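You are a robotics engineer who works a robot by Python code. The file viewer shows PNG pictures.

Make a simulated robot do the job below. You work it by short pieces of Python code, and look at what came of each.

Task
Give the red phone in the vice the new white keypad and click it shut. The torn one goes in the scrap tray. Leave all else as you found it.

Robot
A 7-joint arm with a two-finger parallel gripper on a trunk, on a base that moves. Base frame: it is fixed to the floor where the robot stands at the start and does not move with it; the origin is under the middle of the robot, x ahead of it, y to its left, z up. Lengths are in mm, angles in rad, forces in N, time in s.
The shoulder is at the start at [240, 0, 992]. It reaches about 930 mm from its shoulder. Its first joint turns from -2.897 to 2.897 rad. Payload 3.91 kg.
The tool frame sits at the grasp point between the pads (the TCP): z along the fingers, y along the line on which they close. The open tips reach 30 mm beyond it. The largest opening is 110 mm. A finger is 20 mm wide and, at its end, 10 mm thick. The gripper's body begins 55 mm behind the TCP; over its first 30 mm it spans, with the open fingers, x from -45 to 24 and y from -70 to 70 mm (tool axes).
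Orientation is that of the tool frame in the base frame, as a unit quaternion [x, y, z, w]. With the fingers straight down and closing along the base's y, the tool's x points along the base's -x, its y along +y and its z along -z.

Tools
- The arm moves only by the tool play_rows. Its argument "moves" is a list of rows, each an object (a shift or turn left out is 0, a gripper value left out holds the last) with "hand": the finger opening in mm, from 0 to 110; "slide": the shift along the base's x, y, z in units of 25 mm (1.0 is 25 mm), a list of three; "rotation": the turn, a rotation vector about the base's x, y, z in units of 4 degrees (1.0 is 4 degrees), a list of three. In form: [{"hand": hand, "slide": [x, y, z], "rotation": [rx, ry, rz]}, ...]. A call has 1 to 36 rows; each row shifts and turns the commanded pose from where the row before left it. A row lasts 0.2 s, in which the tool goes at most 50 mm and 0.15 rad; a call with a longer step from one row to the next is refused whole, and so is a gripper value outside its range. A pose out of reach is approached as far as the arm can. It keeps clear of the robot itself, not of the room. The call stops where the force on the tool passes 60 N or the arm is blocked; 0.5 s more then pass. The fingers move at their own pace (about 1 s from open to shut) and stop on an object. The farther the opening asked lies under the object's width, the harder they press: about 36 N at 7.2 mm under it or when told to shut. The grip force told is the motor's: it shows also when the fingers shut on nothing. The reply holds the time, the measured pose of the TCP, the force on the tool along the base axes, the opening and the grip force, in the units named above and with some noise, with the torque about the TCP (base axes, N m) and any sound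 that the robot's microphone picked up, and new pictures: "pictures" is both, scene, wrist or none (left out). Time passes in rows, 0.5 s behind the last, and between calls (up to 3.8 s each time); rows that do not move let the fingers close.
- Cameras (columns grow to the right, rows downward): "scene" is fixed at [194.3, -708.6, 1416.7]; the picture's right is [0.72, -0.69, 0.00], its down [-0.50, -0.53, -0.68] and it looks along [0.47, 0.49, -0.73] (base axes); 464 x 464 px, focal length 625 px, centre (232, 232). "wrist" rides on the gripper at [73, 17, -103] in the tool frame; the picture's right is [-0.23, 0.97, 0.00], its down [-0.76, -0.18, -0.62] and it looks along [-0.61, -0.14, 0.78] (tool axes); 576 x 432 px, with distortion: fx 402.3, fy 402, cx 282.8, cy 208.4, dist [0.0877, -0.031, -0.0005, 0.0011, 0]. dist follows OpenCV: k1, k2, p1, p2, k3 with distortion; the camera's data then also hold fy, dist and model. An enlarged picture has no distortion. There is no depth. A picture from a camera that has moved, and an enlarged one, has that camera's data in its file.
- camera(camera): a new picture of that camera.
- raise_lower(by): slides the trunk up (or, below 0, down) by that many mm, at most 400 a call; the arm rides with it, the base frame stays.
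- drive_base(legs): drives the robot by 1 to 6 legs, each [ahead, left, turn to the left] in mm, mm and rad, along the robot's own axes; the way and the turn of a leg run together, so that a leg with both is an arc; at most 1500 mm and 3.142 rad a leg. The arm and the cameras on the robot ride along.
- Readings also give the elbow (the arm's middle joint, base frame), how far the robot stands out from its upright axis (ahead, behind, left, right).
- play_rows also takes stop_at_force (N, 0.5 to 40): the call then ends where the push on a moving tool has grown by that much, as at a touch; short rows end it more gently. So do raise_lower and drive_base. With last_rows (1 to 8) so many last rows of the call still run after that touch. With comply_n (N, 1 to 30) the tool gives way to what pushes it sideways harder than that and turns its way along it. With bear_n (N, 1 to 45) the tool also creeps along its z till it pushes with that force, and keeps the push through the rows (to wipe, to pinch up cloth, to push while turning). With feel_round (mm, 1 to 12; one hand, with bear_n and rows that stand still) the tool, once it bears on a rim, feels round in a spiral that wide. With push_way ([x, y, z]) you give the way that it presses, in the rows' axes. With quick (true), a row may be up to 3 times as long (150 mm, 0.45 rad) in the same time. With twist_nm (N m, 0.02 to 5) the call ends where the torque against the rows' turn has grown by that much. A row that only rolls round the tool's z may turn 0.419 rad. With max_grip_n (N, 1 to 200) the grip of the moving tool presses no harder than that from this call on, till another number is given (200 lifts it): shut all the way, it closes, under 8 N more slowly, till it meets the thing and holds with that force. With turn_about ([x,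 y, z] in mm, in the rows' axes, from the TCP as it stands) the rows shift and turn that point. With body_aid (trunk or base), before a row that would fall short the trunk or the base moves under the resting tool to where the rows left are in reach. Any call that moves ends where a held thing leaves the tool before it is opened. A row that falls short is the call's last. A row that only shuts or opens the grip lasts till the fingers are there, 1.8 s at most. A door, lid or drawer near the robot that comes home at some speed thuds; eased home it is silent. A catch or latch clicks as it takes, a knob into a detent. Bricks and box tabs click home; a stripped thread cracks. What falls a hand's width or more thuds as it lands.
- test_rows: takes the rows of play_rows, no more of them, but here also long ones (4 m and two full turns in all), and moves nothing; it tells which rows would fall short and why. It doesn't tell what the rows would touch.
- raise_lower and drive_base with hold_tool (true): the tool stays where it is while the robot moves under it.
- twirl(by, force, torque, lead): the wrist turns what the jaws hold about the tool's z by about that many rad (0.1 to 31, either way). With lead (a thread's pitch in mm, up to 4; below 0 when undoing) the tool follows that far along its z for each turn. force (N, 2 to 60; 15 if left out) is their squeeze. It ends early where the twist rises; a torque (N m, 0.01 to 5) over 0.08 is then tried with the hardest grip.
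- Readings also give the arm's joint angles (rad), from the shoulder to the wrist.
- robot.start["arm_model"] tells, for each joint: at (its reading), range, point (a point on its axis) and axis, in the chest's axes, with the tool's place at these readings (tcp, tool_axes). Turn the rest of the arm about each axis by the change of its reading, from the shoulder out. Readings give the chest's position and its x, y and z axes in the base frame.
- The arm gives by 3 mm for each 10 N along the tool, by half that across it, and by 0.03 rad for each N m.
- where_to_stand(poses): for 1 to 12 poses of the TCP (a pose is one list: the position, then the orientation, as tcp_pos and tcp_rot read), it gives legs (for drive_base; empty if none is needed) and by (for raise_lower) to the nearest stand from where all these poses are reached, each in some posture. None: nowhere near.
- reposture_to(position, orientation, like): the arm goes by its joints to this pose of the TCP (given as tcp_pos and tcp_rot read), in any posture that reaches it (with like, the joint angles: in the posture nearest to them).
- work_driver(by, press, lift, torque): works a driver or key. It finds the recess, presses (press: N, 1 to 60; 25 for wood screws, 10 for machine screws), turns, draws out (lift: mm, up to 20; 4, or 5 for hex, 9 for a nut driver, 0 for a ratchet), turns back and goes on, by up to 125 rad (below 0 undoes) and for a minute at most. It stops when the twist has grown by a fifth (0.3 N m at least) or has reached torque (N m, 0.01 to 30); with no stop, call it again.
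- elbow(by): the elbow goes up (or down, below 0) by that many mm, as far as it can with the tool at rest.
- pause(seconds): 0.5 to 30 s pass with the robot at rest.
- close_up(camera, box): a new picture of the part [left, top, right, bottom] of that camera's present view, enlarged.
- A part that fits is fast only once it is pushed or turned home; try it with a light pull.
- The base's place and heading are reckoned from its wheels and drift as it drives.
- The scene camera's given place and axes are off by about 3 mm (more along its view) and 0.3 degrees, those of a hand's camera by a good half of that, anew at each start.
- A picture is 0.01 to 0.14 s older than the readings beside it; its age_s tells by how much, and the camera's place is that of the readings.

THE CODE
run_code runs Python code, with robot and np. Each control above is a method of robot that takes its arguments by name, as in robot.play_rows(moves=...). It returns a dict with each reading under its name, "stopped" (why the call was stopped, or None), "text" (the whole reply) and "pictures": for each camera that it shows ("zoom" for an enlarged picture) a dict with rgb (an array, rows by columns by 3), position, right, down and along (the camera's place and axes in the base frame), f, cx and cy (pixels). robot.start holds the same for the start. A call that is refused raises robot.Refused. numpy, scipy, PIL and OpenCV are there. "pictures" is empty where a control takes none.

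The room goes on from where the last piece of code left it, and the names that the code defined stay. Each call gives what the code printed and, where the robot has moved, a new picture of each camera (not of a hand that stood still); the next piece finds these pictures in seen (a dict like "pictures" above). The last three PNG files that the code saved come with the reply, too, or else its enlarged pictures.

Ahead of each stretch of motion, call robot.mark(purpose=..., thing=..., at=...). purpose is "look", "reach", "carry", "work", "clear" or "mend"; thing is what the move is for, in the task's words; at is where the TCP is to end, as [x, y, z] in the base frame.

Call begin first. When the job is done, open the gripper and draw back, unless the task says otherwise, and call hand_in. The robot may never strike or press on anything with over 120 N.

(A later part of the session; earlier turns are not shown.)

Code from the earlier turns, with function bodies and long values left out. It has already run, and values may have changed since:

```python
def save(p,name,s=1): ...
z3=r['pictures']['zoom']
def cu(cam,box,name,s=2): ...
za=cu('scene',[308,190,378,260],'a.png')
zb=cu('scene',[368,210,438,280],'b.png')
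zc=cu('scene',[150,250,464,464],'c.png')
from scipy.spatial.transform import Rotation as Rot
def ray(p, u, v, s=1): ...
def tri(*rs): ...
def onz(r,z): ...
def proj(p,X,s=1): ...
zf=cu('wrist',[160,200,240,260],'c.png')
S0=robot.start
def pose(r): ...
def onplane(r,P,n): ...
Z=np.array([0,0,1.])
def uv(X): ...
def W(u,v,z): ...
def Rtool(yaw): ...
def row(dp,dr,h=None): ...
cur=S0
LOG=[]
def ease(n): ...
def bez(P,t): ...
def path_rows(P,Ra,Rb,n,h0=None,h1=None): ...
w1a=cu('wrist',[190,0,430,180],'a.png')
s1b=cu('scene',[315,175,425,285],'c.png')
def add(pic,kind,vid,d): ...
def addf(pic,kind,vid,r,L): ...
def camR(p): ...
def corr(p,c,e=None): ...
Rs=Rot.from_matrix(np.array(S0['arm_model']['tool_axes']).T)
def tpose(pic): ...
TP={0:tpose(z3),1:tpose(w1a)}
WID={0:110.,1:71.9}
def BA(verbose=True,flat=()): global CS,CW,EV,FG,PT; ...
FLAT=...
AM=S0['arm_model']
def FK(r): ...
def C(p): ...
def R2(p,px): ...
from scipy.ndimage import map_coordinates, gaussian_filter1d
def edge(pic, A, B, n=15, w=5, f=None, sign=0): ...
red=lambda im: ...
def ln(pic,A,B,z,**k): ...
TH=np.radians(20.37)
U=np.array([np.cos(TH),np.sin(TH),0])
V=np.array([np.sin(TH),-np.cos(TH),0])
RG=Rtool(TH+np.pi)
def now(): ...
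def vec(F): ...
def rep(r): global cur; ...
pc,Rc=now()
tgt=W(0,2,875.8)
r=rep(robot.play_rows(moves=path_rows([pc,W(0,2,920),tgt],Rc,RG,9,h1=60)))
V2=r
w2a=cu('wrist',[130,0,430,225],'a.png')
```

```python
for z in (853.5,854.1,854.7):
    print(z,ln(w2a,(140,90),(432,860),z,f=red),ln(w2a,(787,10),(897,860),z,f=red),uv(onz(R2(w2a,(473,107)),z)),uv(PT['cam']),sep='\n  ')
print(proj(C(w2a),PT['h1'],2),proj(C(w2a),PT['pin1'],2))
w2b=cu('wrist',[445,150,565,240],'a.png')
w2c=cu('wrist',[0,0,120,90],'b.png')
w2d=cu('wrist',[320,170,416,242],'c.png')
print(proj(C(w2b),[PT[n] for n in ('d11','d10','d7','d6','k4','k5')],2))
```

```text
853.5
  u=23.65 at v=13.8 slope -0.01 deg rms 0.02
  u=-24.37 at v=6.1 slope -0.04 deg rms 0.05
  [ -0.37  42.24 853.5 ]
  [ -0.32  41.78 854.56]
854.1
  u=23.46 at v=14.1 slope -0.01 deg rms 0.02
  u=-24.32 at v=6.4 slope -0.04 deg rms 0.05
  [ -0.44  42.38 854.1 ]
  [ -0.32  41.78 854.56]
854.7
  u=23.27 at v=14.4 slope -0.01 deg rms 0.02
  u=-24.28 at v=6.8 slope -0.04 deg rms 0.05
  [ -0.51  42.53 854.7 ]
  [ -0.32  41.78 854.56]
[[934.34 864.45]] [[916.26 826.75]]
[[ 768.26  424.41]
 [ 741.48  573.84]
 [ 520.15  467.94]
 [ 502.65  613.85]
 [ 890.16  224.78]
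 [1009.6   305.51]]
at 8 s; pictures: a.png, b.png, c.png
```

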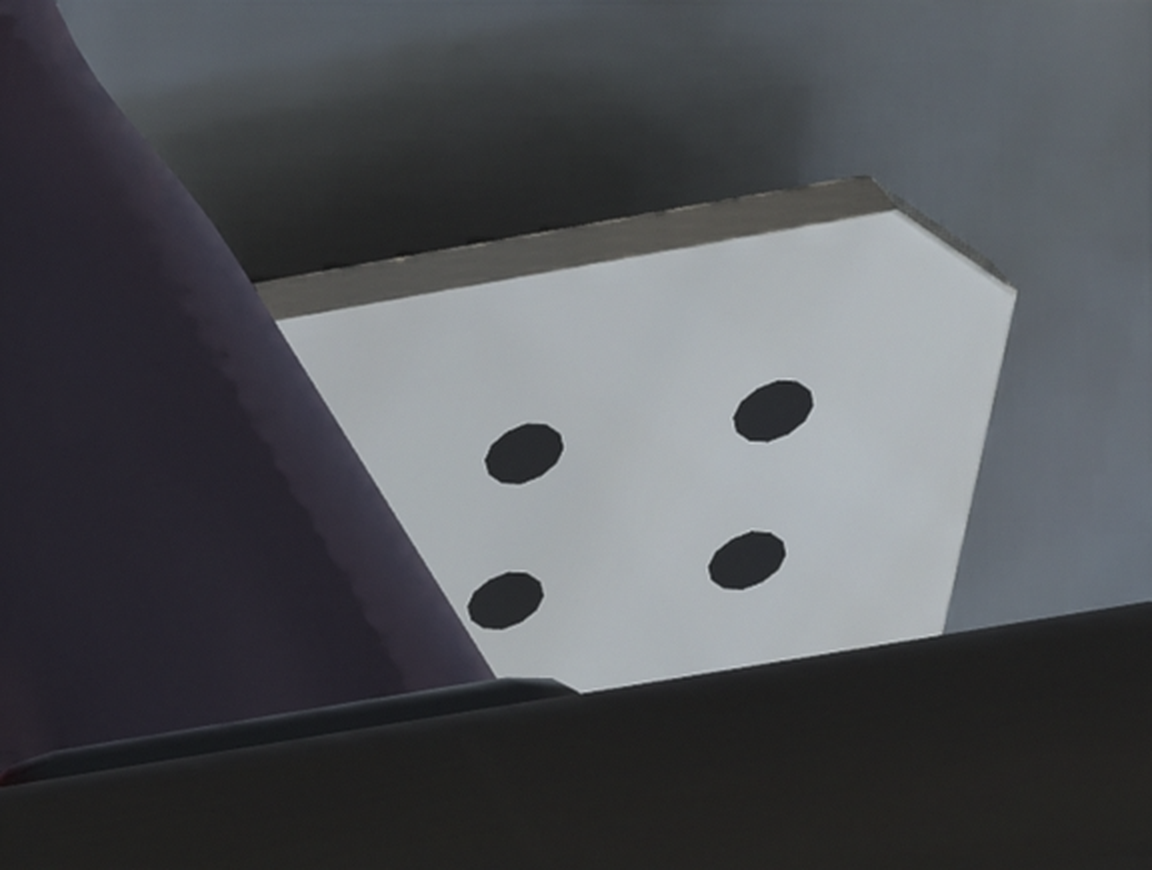

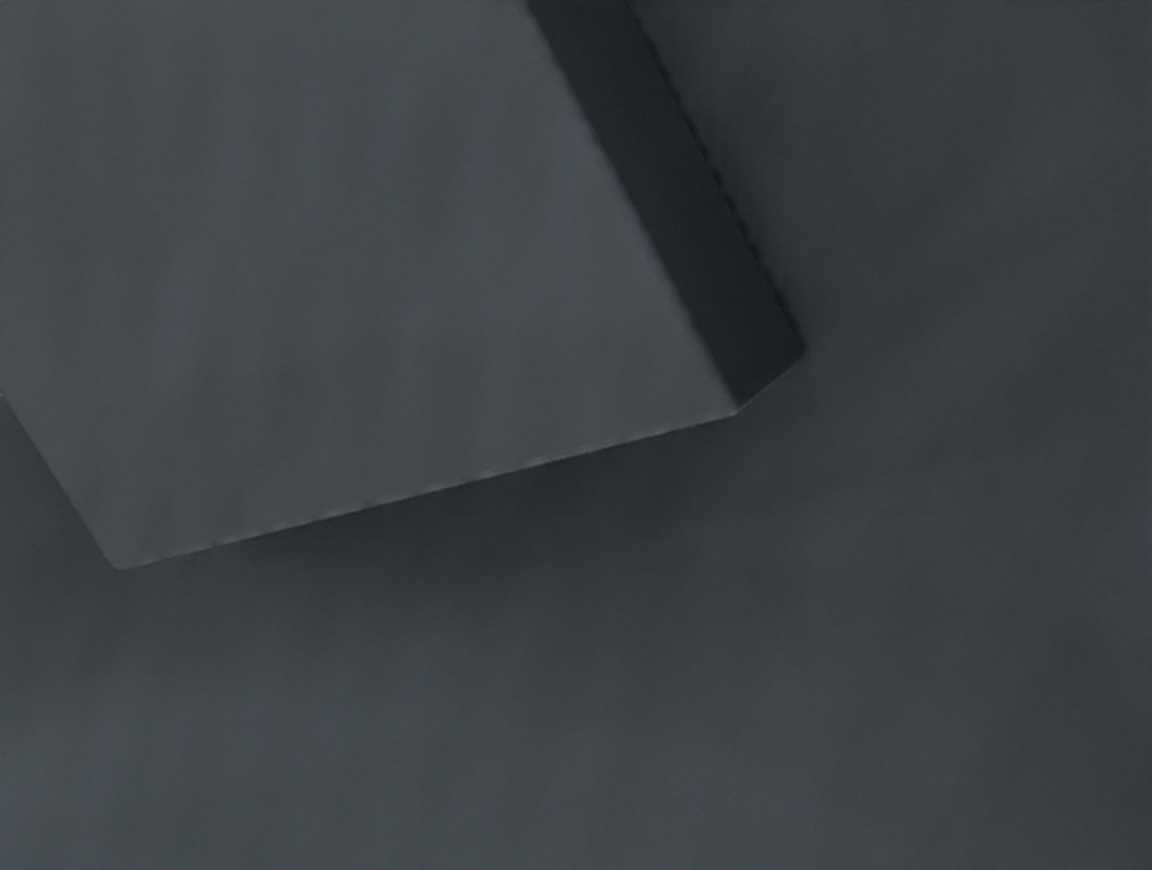

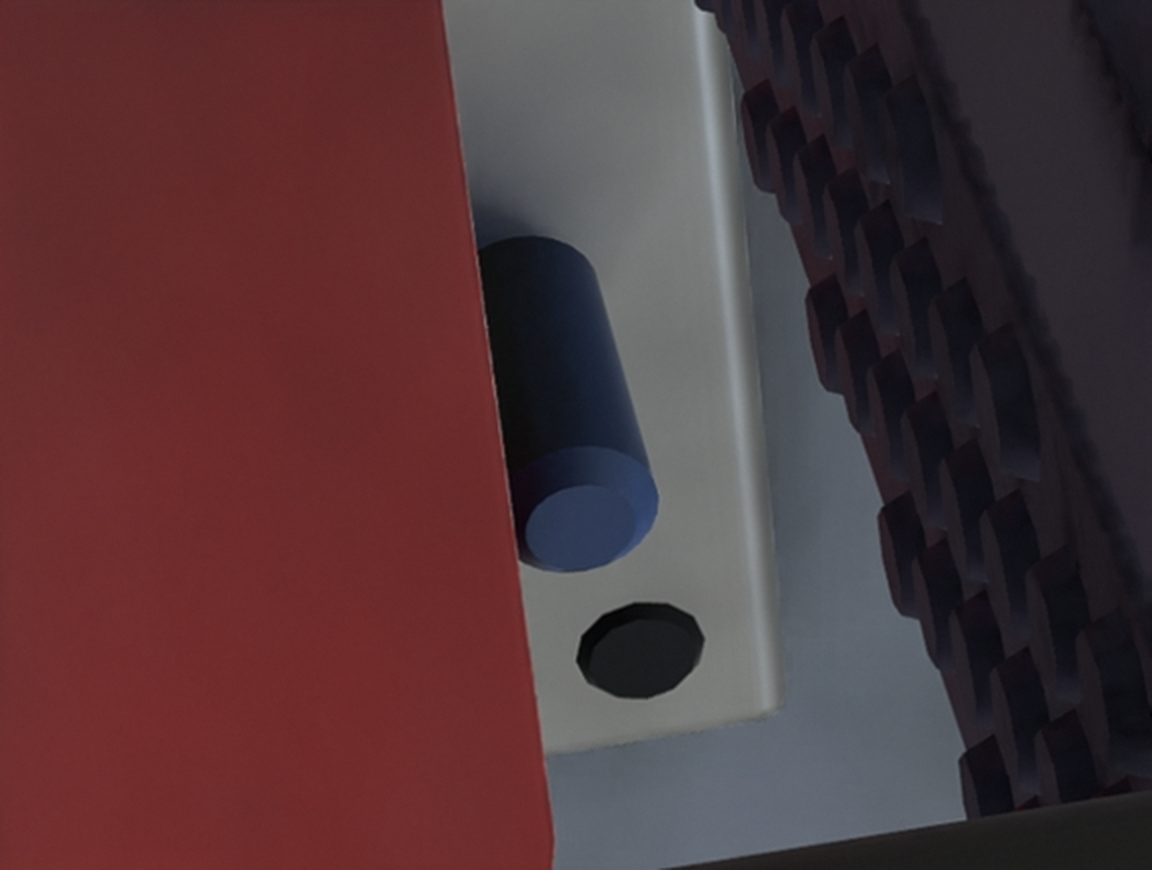

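```python
TP[2]=tpose(w2a);WID[2]=59.8
add(w2b,'w',2,{'d11':(773,411),'d10':(747,560),'d7':(524,453.5),'d6':(505.5,600.5),'k4':(896,209),'k5':(1018,292)})
add(w2c,'w',2,{'C1':(116,570),'C4':(740,413)})
add(w2d,'w',2,{'h1':(641,651),'pin1':(581,527)})
add(w2a,'w',2,{'cam':(473,107)})
addf(w2a,'w',2,V2,[(1,-1,(243,490)),(-1,-1,(313,661)),(1,1,(902,349))])
BA(flat=FLAT)
for z in (853.5,854.1,854.7,855.3):
    print(z,ln(w2a,(140,90),(432,860),z,f=red),ln(w2a,(787,10),(897,860),z,f=red),ln(w1a,(181,10),(402,760),z,f=red),ln(w1a,(686,10),(785,680),z,f=red),ln(s1b,(230,218),(850,418),z,f=red),sep='\n  ')
```

```text
E4 s None [ 0.36 -3.42]
C4 w 1 [ 2.64 -0.91]
C4 s None [3.07 0.15]
finger w 1 -1 -1 [0.02 4.19]
finger s 1 1 -1 [-6.01 -4.26]
cost 24.563992122401558 137
CS [-2.27 -2.7   4.92 -2.11 -1.43 -0.48] [1.38 1.23 1.28 1.63 1.76 1.26]
CW [-1.25  3.04  2.01 -0.04  3.89 -3.11] [0.22 0.33 0.79 1.12 1.05 1.42]
FG [ 9.85  0.96 30.04] {0: array([ 0.03,  0.03, -0.02,  0.04, -0.  ,  0.17]), 1: array([-0.04, -0.19,  0.01, -0.14,  0.14, -0.14]), 2: array([ 0.03,  0.31,  0.05,  0.2 , -0.11,  0.06])}
C1 [ 90.59  43.76 827.98] [0.33 0.41 0.81]
C4 [ 64.76  43.64 827.9 ] [0.28 0.41 0.81]
D1 [168.44  25.41 827.95] [0.45 0.48 0.82]
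D4 [130.72  25.42 827.94] [0.37 0.43 0.82]
E1 [ 88.15 -80.95 827.99] [0.26 0.43 0.81]
E3 [ 67.37 -48.63 828.03] [0.25 0.39 0.8 ]
E3b [ 67.37 -48.25 821.89] [0.25 0.43 0.87]
E4 [ 67.42 -81.07 827.92] [0.24 0.41 0.81]
F2 [162.36 -50.51 827.96] [0.37 0.47 0.82]
F3 [136.58 -50.68 827.98] [0.33 0.44 0.81]
F3b [136.85 -50.43 821.85] [0.39 0.51 0.93]
cam [ -0.27  42.11 854.05] [0.21 0.4  0.74]
d0 [-74.23 -84.52 833.09] [0.25 0.36 0.66]
d1 [-74.24 -75.47 833.1 ] [0.25 0.36 0.66]
d10 [-96.21 -66.35 833.11] [0.22 0.36 0.65]
d11 [-96.22 -57.26 833.11] [0.22 0.36 0.65]
d2 [-74.24 -66.38 833.09] [0.26 0.37 0.66]
d3 [-74.27 -57.24 833.09] [0.26 0.37 0.66]
d4 [-85.21 -84.49 833.08] [0.25 0.37 0.66]
d5 [-85.25 -75.47 833.09] [0.25 0.37 0.66]
d6 [-85.23 -66.36 833.08] [0.21 0.35 0.65]
d7 [-85.22 -57.25 833.11] [0.21 0.35 0.65]
d8 [-96.21 -84.57 833.09] [0.25 0.38 0.66]
d9 [-96.23 -75.5  833.13] [0.26 0.38 0.66]
h1 [-30.52 -66.13 827.42] [0.16 0.32 0.68]
h2 [ 30.11 -66.1  827.39] [0.21 0.31 0.69]
k1 [-64.28 -92.5  832.85] [0.26 0.35 0.66]
k2 [-106.05  -92.82  832.84] [0.27 0.38 0.66]
k3 [-64.32 -46.91 832.83] [0.28 0.38 0.66]
k4 [-100.18  -46.9   832.89] [0.24 0.36 0.65]
k5 [-106.23  -52.86  832.92] [0.24 0.36 0.64]
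pin1 [-27.53 -46.87 841.3 ] [0.16 0.34 0.68]
pin2 [-27.53  43.92 841.27] [0.33 0.41 0.71]
853.5
  u=23.69 at v=13.9 slope 0.00 deg rms 0.02
  u=-24.39 at v=6.1 slope -0.05 deg rms 0.05
  u=24.05 at v=-0.5 slope 0.00 deg rms 0.03
  u=-24.04 at v=-6.8 slope 0.03 deg rms 0.03
  u=24.26 at v=0.9 slope -0.05 deg rms 0.02
854.1
  u=23.50 at v=14.1 slope 0.00 deg rms 0.02
  u=-24.35 at v=6.4 slope -0.05 deg rms 0.05
  u=23.94 at v=-0.3 slope 0.00 deg rms 0.03
  u=-24.00 at v=-6.6 slope 0.03 deg rms 0.03
  u=23.64 at v=1.0 slope -0.05 deg rms 0.02
854.7
  u=23.31 at v=14.4 slope 0.00 deg rms 0.02
  u=-24.30 at v=6.8 slope -0.05 deg rms 0.05
  u=23.84 at v=-0.1 slope 0.00 deg rms 0.03
  u=-23.97 at v=-6.4 slope 0.03 deg rms 0.03
  u=23.02 at v=1.1 slope -0.05 deg rms 0.02
855.3
  u=23.13 at v=14.7 slope 0.00 deg rms 0.02
  u=-24.26 at v=7.1 slope -0.05 deg rms 0.05
  u=23.74 at v=0.2 slope 0.00 deg rms 0.03
  u=-23.93 at v=-6.1 slope 0.03 deg rms 0.03
  u=22.40 at v=1.2 slope -0.05 deg rms 0.02
at 8 s; pictures: none, as the robot has not moved
```

```python
z3_=np.zeros(3)
def d(u=0,v=0,z=0): return u*U+v*V+z*Z
still=lambda n:[row(z3_,z3_) for _ in range(n)]
robot.mark(purpose='reach',thing='red phone body',at=W(-0.3,2.7,875.3).tolist())
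r=rep(robot.play_rows(moves=[row(d(-0.15,0,-0.8),z3_,54),row(z3_,z3_,38)]+still(4)))
G0=now();G0r=r
w3a=cu('wrist',[130,0,430,225],'a.png')
s3a=cu('scene',[325,195,405,275],'b.png')
```

```text
t 10.1 read [ -2.02   4.71 876.2 ] cam [ -0.46   2.34 874.96] rot [ 0.21 -0.01 -0.16] F [-0.37 -0.14 -0.3 ] T [-0.02 -0.02 -0.02] w 47.3 34.3 stop None
    mean force [-0.64 -0.09  0.  ]
at 10 s; pictures: scene, wrist, a.png, b.png
```

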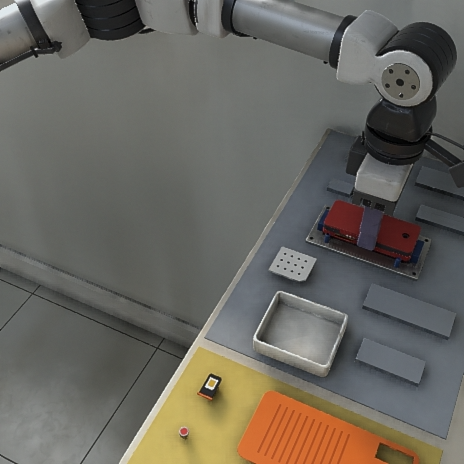

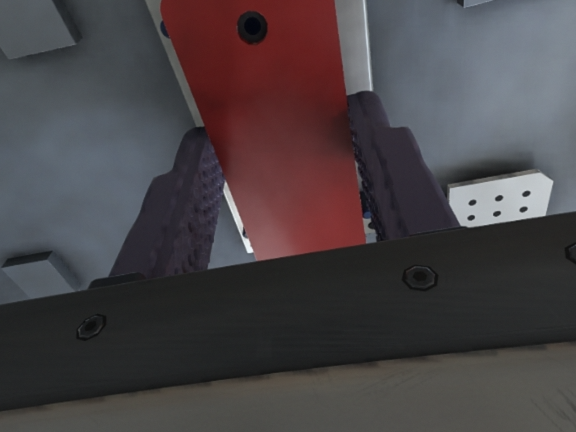

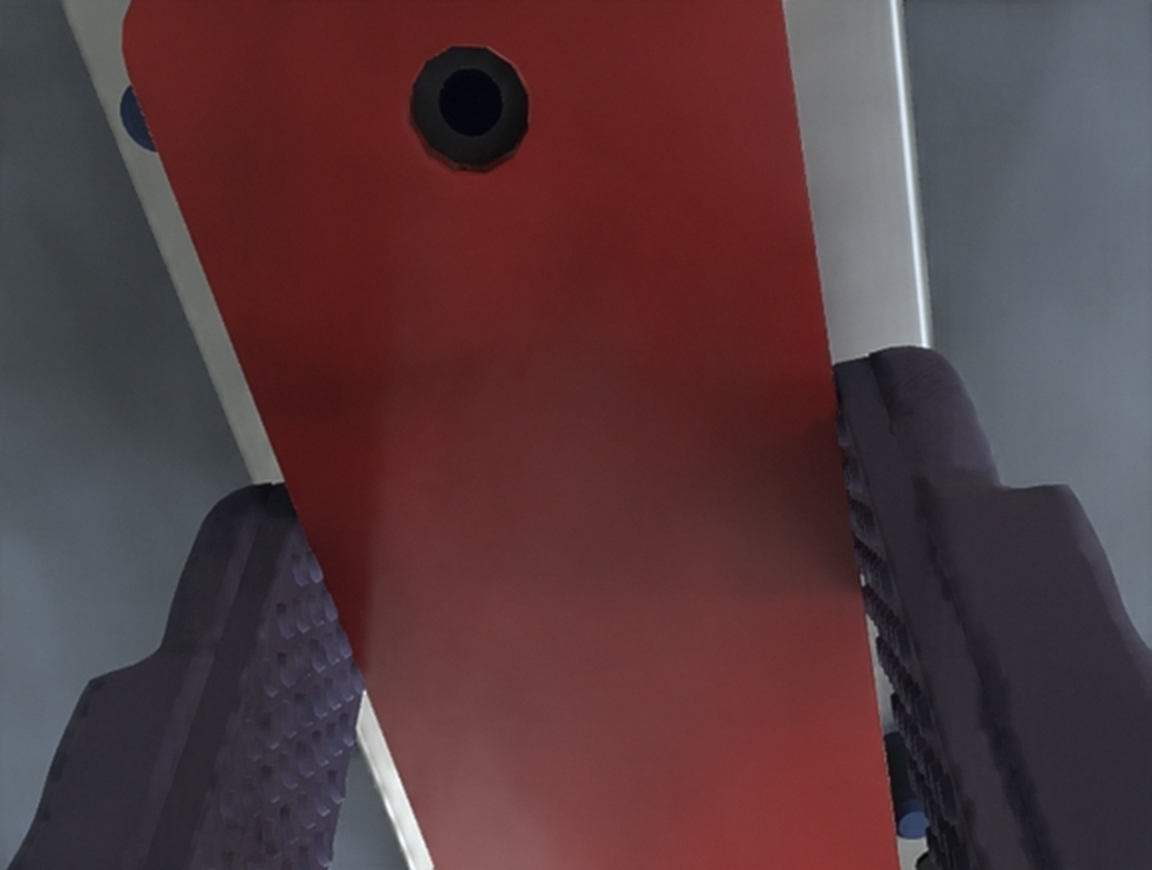

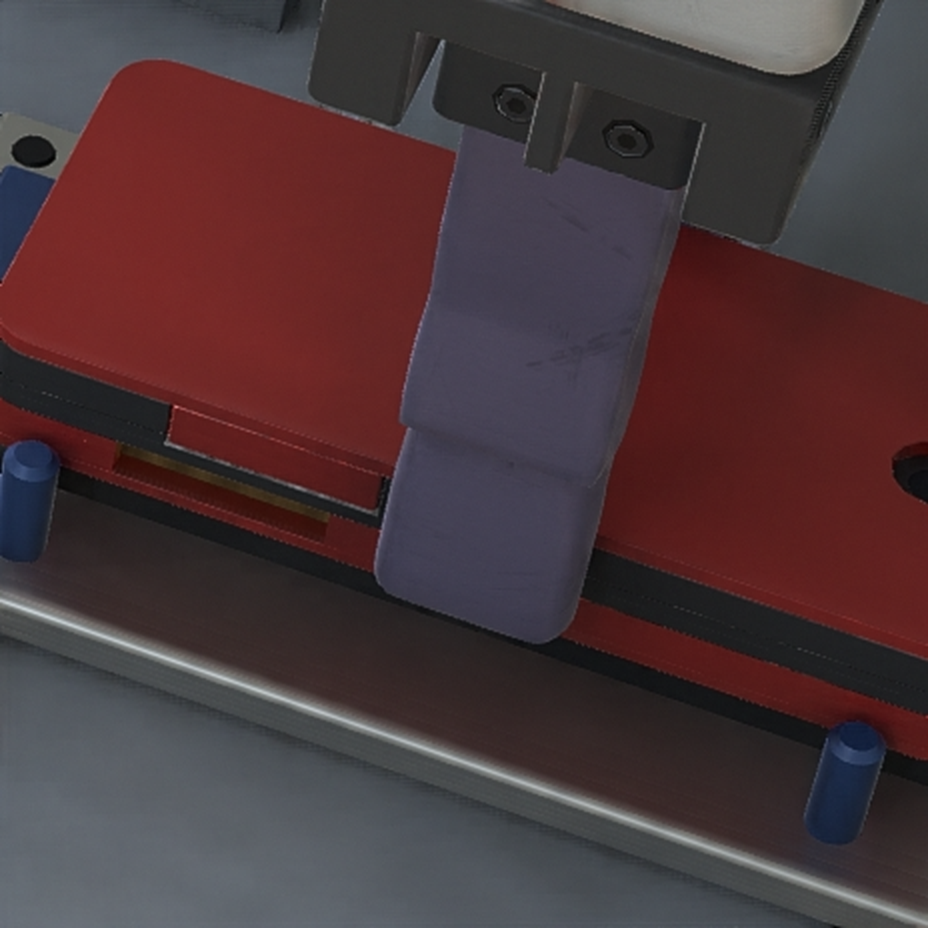

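```python
robot.mark(purpose='work',thing='red phone body',at=(G0[0]+d(z=20)).tolist())
r=rep(robot.play_rows(moves=[row(d(z=2),z3_) for _ in range(10)],stop_at_force=30))
print(r['text'])
w4a=cu('wrist',[130,0,430,225],'a.png')
s4a=cu('scene',[315,175,425,285],'b.png')
```

```text
t 12.5 read [ -1.89   4.34 896.1 ] cam [ -0.83   3.77 896.03] rot [ 0.2  -0.08 -0.13] F [-0.27 -0.42 -0.8 ] T [-0.03 -0.04 -0.02] w 47.3 34.2 stop None
    heard pop
t: 12.5
tcp_pos: [690.6, -440.3, 896.1]
tcp_rot: [0.821, -0.571, -0.003, 0.0]
force: [-0.4, 0.3, -0.8]
ft_torque: [-0.04, 0.03, -0.02]
grip_width: 47.3
gripper_force: 34.2
joint angles: [0.188, 1.841, 1.669, 1.157, 1.281, 1.595, -0.119]
elbow: [575.1, -100.5, 1084.0]
joints allow a turn about the tool's z of: [3.142, -2.967]
trunk travel left (down, up): [-507.0, 176.0]
robot x, y, heading: [0.7, -0.4, 0.003]
stands out: [753.0, 340.0, 340.0, 540.0]
chest position: [140.3, -0.0, 990.7]
chest axes: [[1.0, 0.0, 0.0], [0.0, 1.0, 0.0], [0.0, 0.0, 1.0]]
heard: pop
at 13 s; pictures: scene, wrist, a.png, b.png
```

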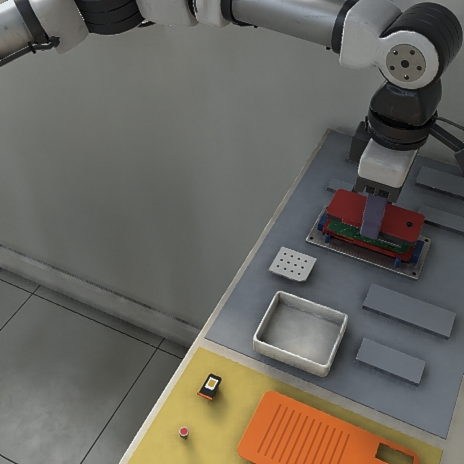

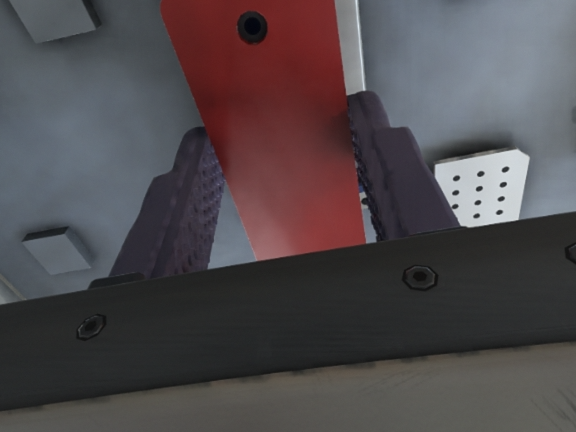

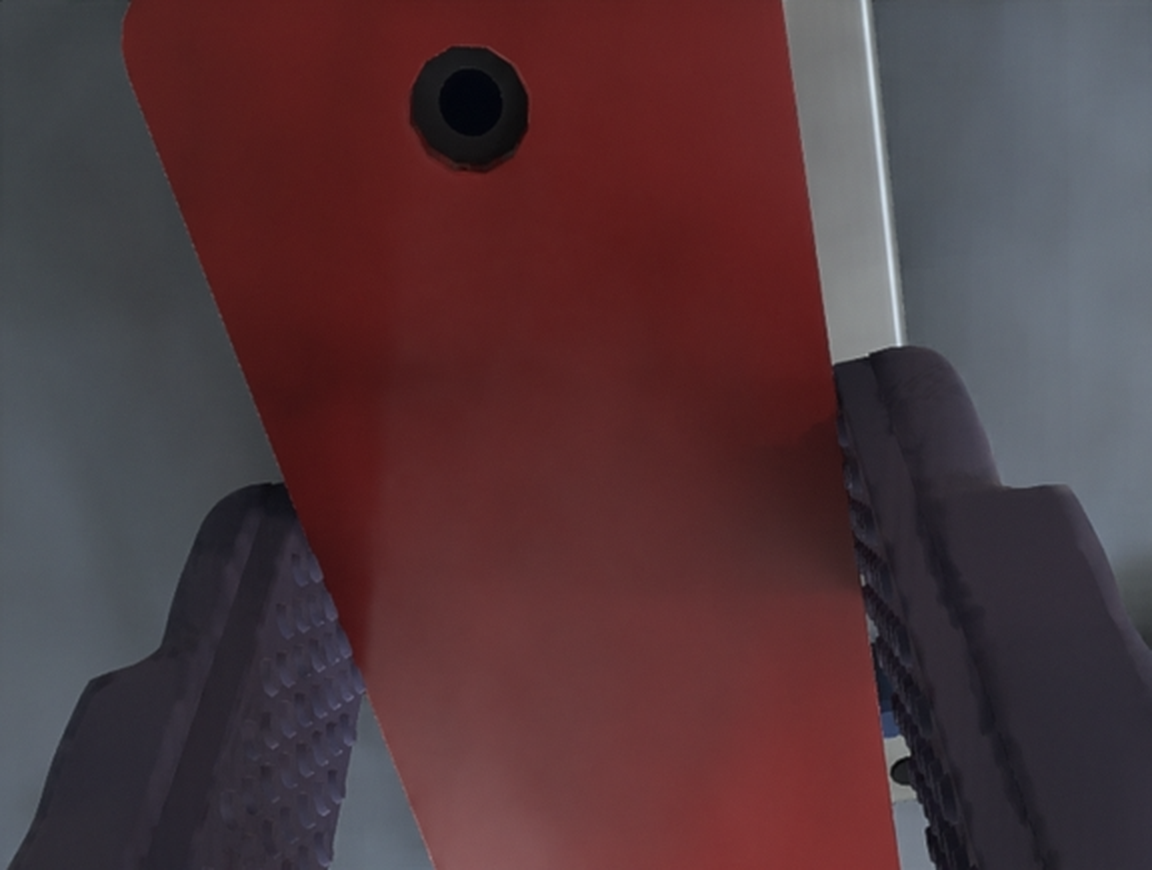

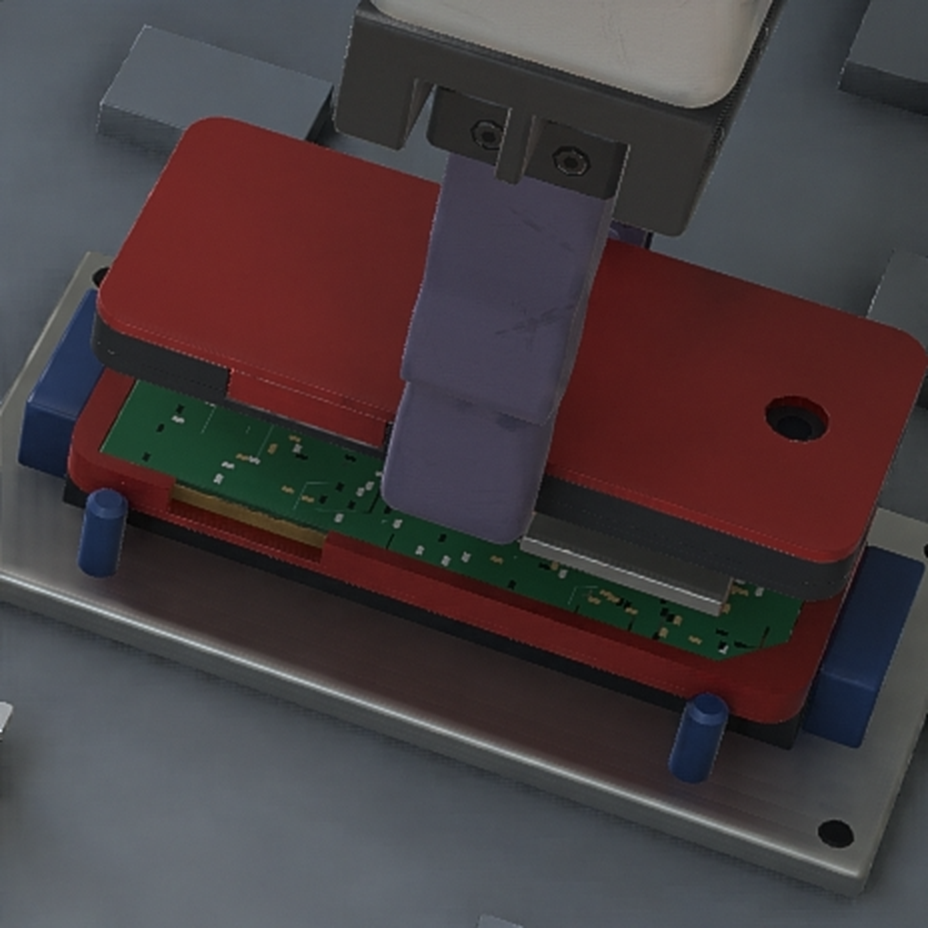

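```python
s4b=cu('scene',[348,275,464,391],'a.png')
for n,pts_,z in [('padA',[(657,397),(904,481),(884,552),(627,459)],828),('padB',[(635,557),(814,623),(796,689),(609,616)],828),('tray',[(378,413),(588,485),(527,645),(304,558)],844)]:
    for px in pts_: X=onz(R2(zc,px),z);print(n,uv(X),proj(C(s4b),X,2))
w4b=cu('wrist',[420,135,548,231],'b.png')
w4c=cu('wrist',[0,0,120,90],'c.png')
w4d=cu('wrist',[0,205,120,295],'d.png')
save(s4b,'a.png',2)
```

```text
padA [-68.96  26.03 828.  ] [[195.11  75.33]]
padA [-66.87 124.41 828.  ] [[863.71 302.71]]
padA [-102.84  124.8   828.  ] [[809.57 494.89]]
padA [-103.79   24.75  828.  ] [[113.91 243.16]]
padB [-145.92   41.51  828.  ] [[135.56 508.43]]
padB [-144.63  108.8   828.  ] [[620.09 687.08]]
padB [-173.98  109.75  828.  ] [[571.37 865.73]]
padB [-174.53   40.81  828.  ] [[ 65.18 668.13]]
tray [-137.39  -67.61  844.  ] [[-560.1   118.64]]
tray [-134.14   16.79  844.  ] [[  8.34 313.54]]
tray [-208.77   19.7   844.  ] [[-156.78  746.63]]
tray [-210.37  -65.67  844.  ] [[-760.4   511.14]]
at 13 s; pictures: c.png, d.png, a.png
```

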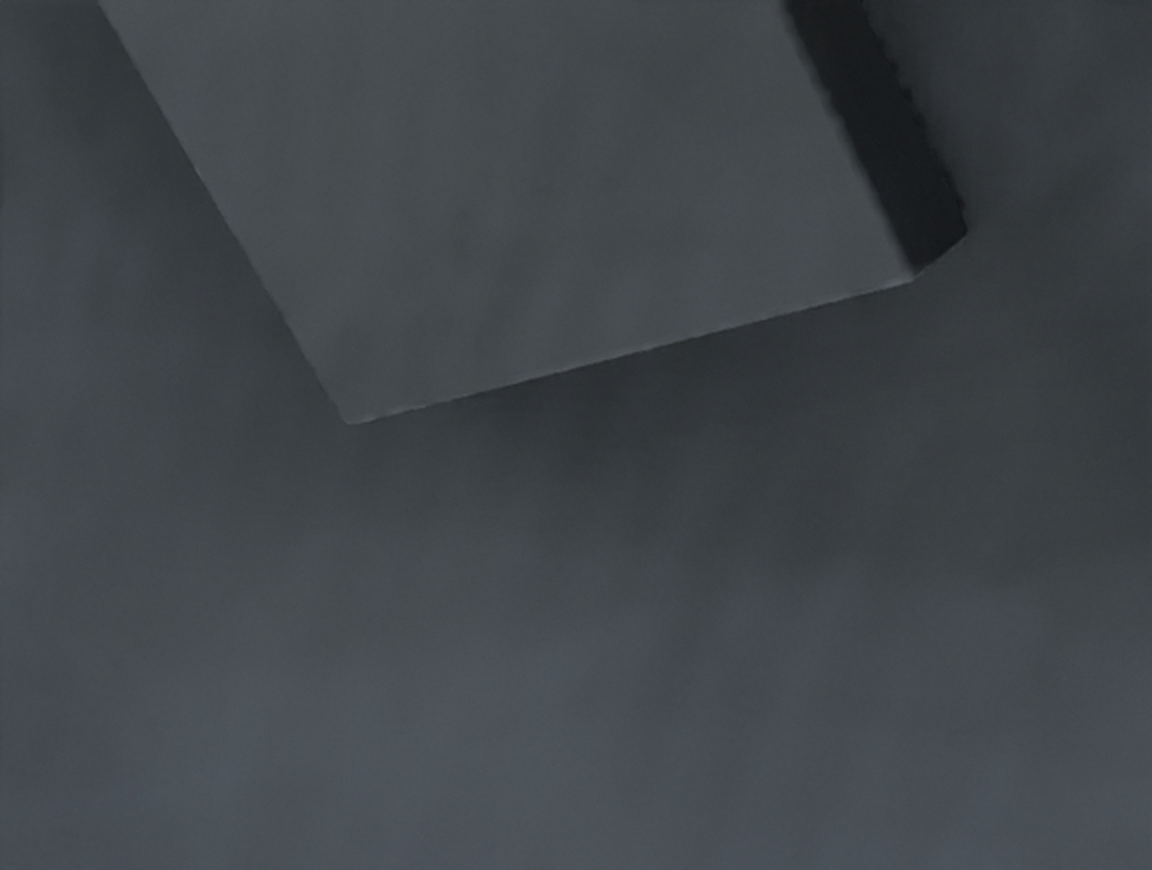

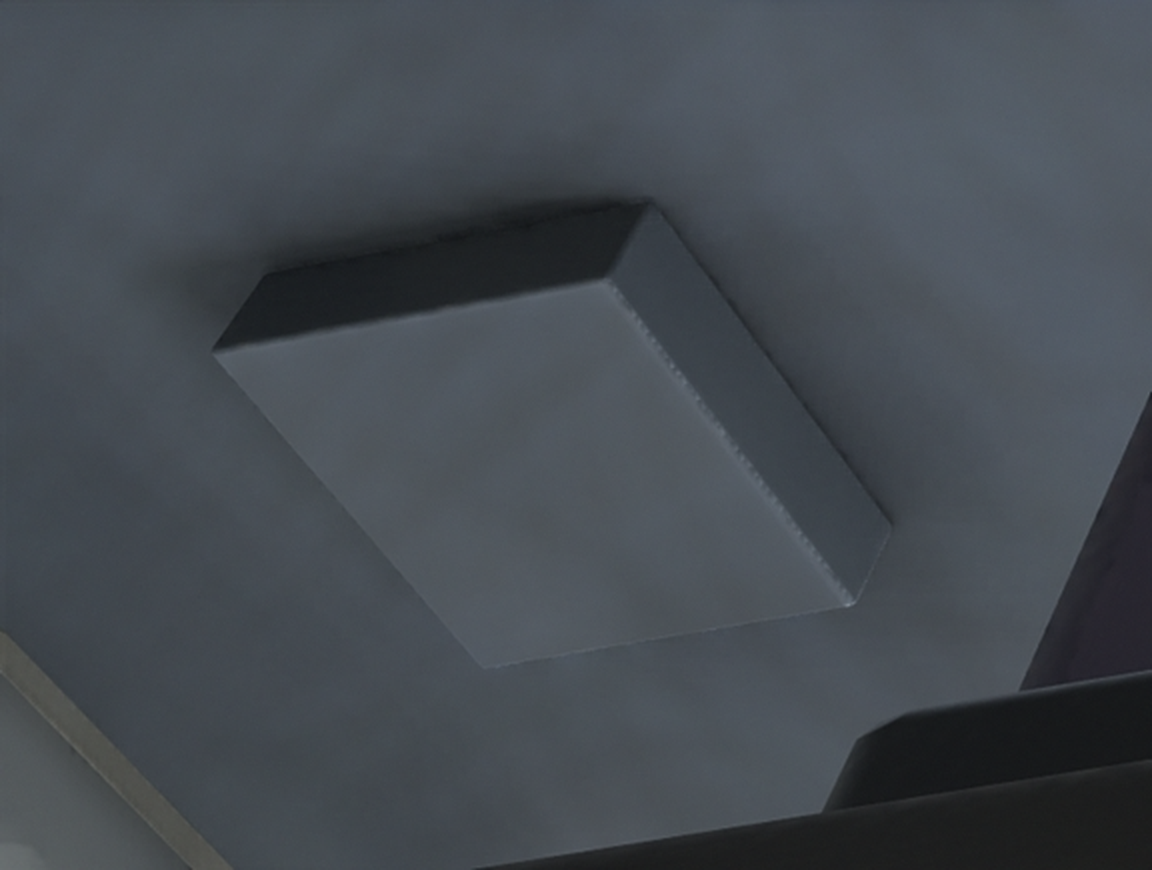

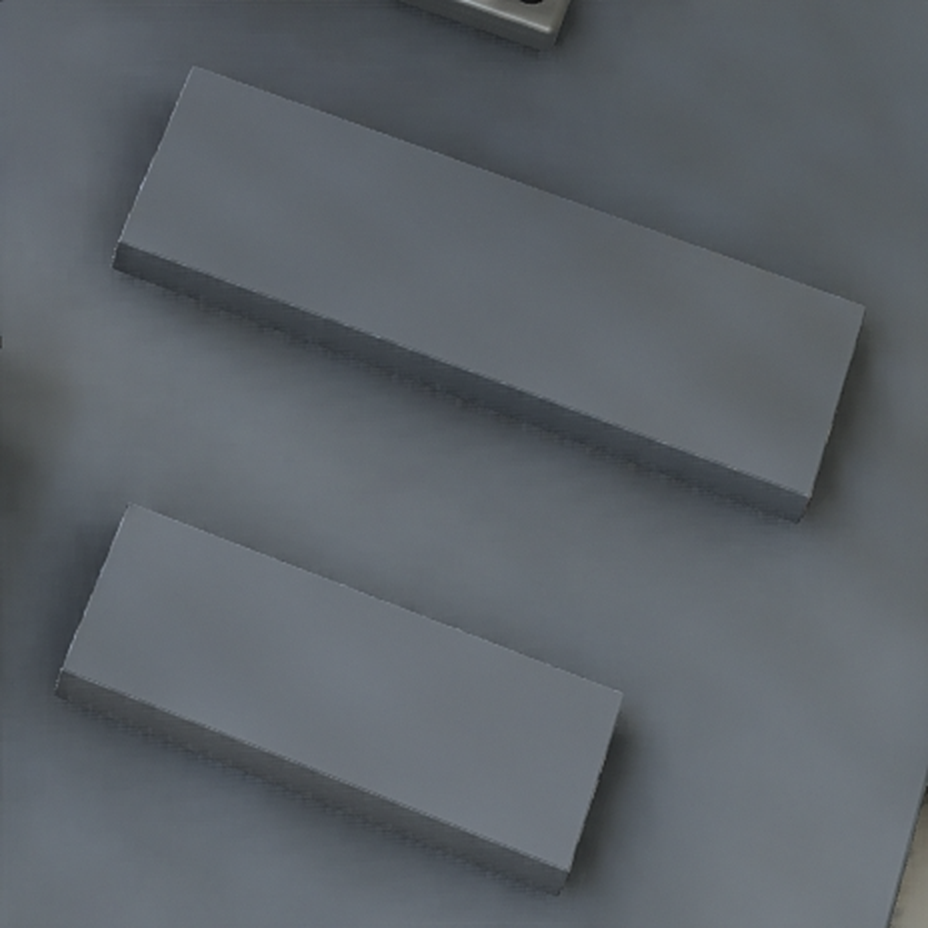

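```python
PA=np.mean([onz(R2(s4b,p),828) for p in [(193,66),(866,308),(809,497),(119,241)]],0)
PB=np.mean([onz(R2(s4b,p),828) for p in [(131,503),(623,693),(569,871),(62,668)]],0)
print(uv(PA),uv(PB))
pc,Rc=now()
tgt=PA+d(0,2.3,31.2)
rows=path_rows([pc,pc+d(-10,9,18),tgt+d(z=60),tgt+d(z=5)],Rc,G0[1],10)
print(robot.test_rows(moves=rows)['text'])
robot.mark(purpose='carry',thing='red phone body',at=tgt.tolist())
r=rep(robot.play_rows(moves=rows))
r=rep(robot.play_rows(moves=[row(d(z=-1.2),z3_) for _ in range(8)],stop_at_force=2.5))
w5a=cu('wrist',[130,0,430,225],'a.png')
s5a=cu('scene',[348,245,464,361],'b.png')
s5b=cu('scene',[315,185,425,295],'c.png')
```

```text
[-85.34  75.05 828.  ] [-160.07   75.03  828.  ]
every row is in reach
t 14.8 read [-86.69  76.75 864.1 ] cam [-86.73  76.45 863.76] rot [-0.05  0.09  0.01] F [ 0.   0.  -0.2] T [0.02 0.04 0.03] w 47.3 34.2 stop None
t 16.5 read [-85.02  77.69 861.3 ] cam [-86.08  76.6  859.91] rot [-0.02  0.1  -0.12] F [ 0.46 -0.36  0.3 ] T [0.03 0.   0.  ] w 47.3 33.8 stop stopped in row 6: the force on the tool changed by as much as was asked; the commanded pose now lies on the row's line, as far along as the tool got
    stopped in row 6 the force on the tool changed by as much as was asked; the commanded pose now lies on the row's line, as far along as the tool got
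at 17 s; pictures: scene, wrist, a.png, b.png, c.png
```

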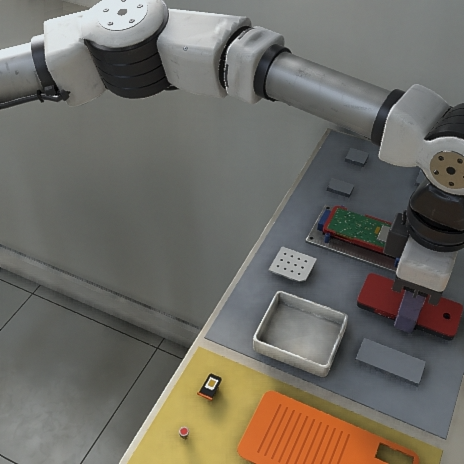

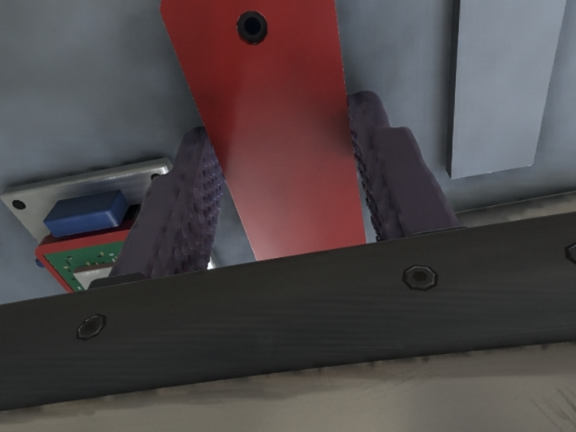

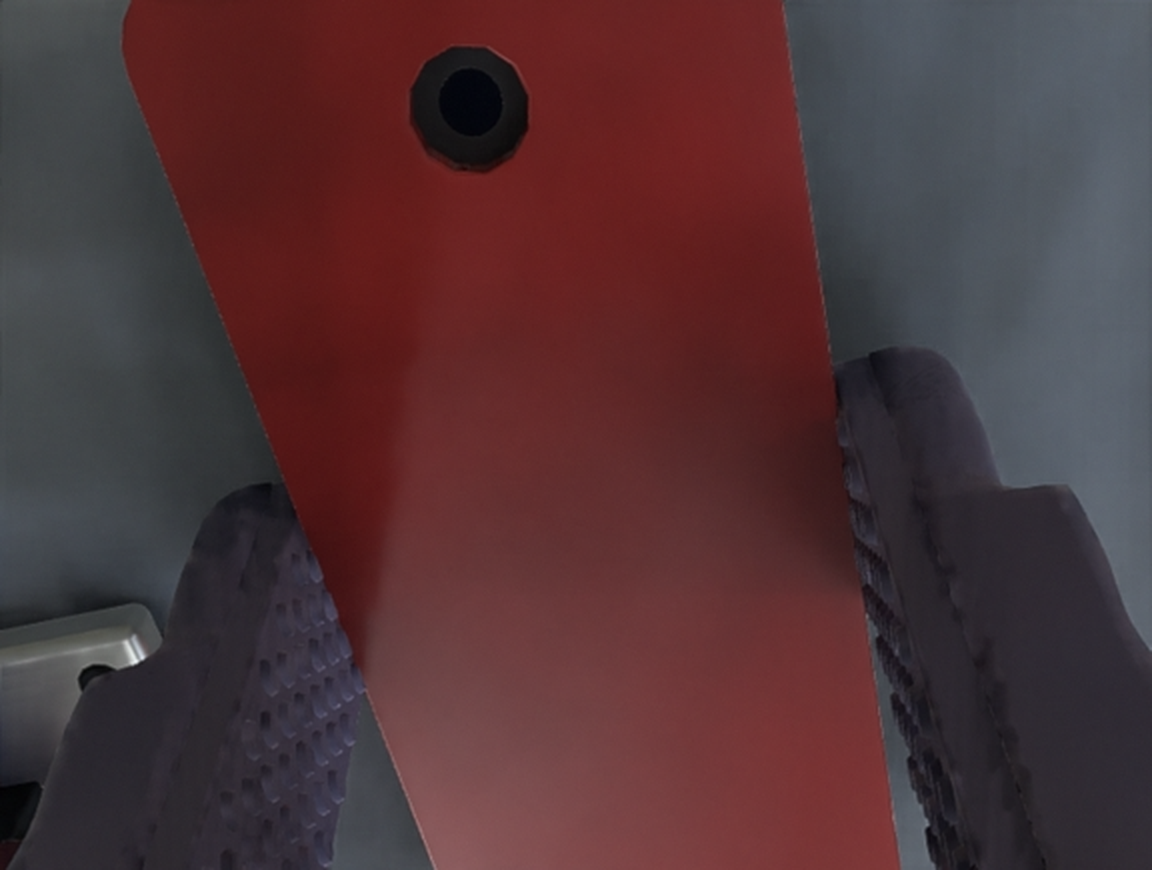

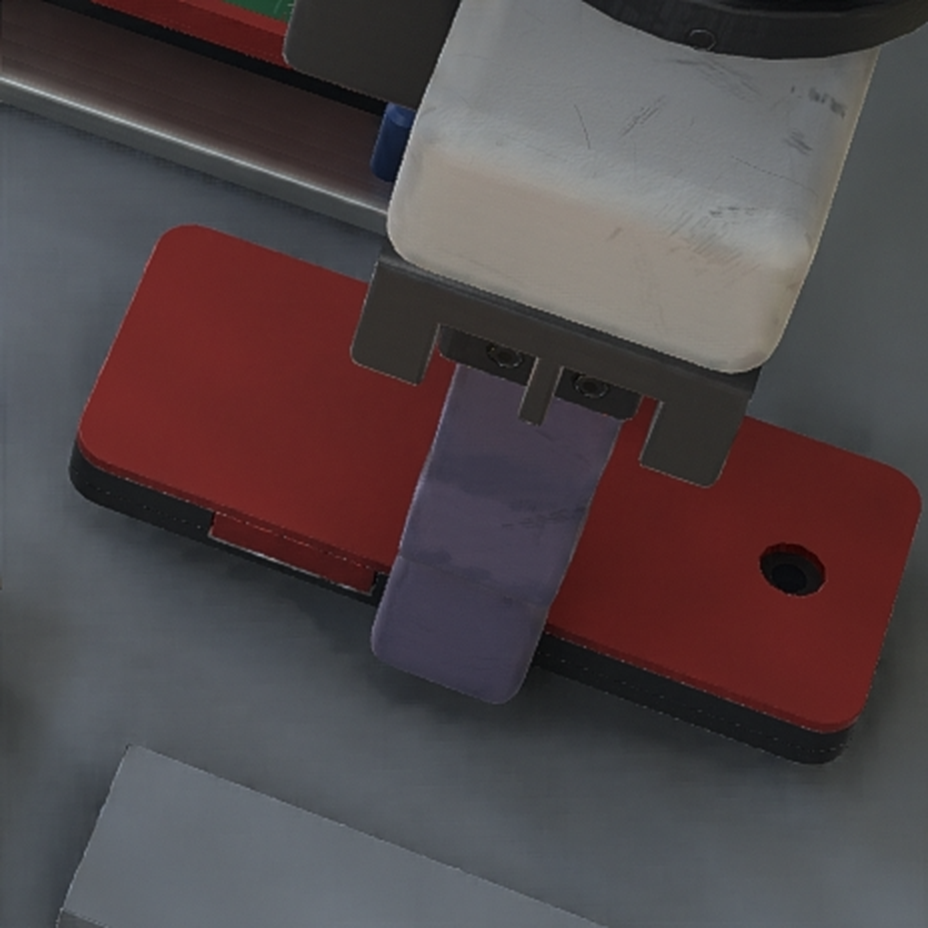

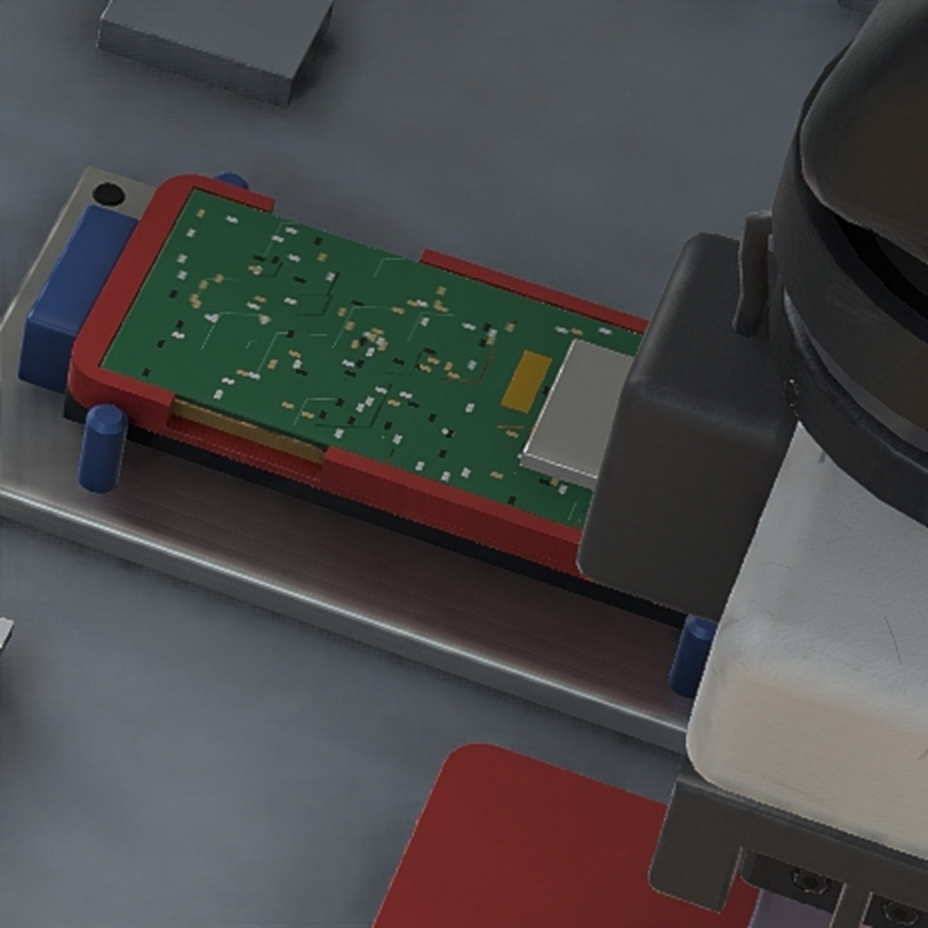

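```python
GA=now()
w5b=cu('wrist',[0,150,192,294],'a.png')
w5c=cu('wrist',[435,110,555,200],'b.png')
for n,px in [('can1',(523,453)),('can2',(575,339))]: print(n,uv(onz(R2(s5b,px),846)))
print('can1 low',uv(onz(R2(s5b,(521,467)),843.6)))
print('can end',uv(onz(R2(s4a,(721,603)),846)),uv(onz(R2(s4a,(719,616)),843.6)))
for n,px in [('b1',(101,367)),('b2',(195,189)),('n1',(274,200)),('n2',(427,249)),('n3',(170,403)),('n4',(326,458))]: print(n,uv(onz(R2(s5b,px),843.7)))
save(w4b,'c.png',2)
```

```text
can1 [-12.52  11.24 846.  ]
can2 [ 13.09  11.39 846.  ]
can1 low [-13.04  11.52 843.6 ]
can end [-12.44  40.72 846.  ] [-12.73  40.99 843.6 ]
b1 [-21.07 -50.57 843.7 ]
b2 [ 20.71 -50.58 843.7 ]
n1 [ 23.74 -38.9  843.7 ]
n2 [ 23.87 -14.58 843.7 ]
n3 [-23.5  -38.88 843.7 ]
n4 [-23.92 -14.65 843.7 ]
at 17 s; pictures: a.png, b.png, c.png
```

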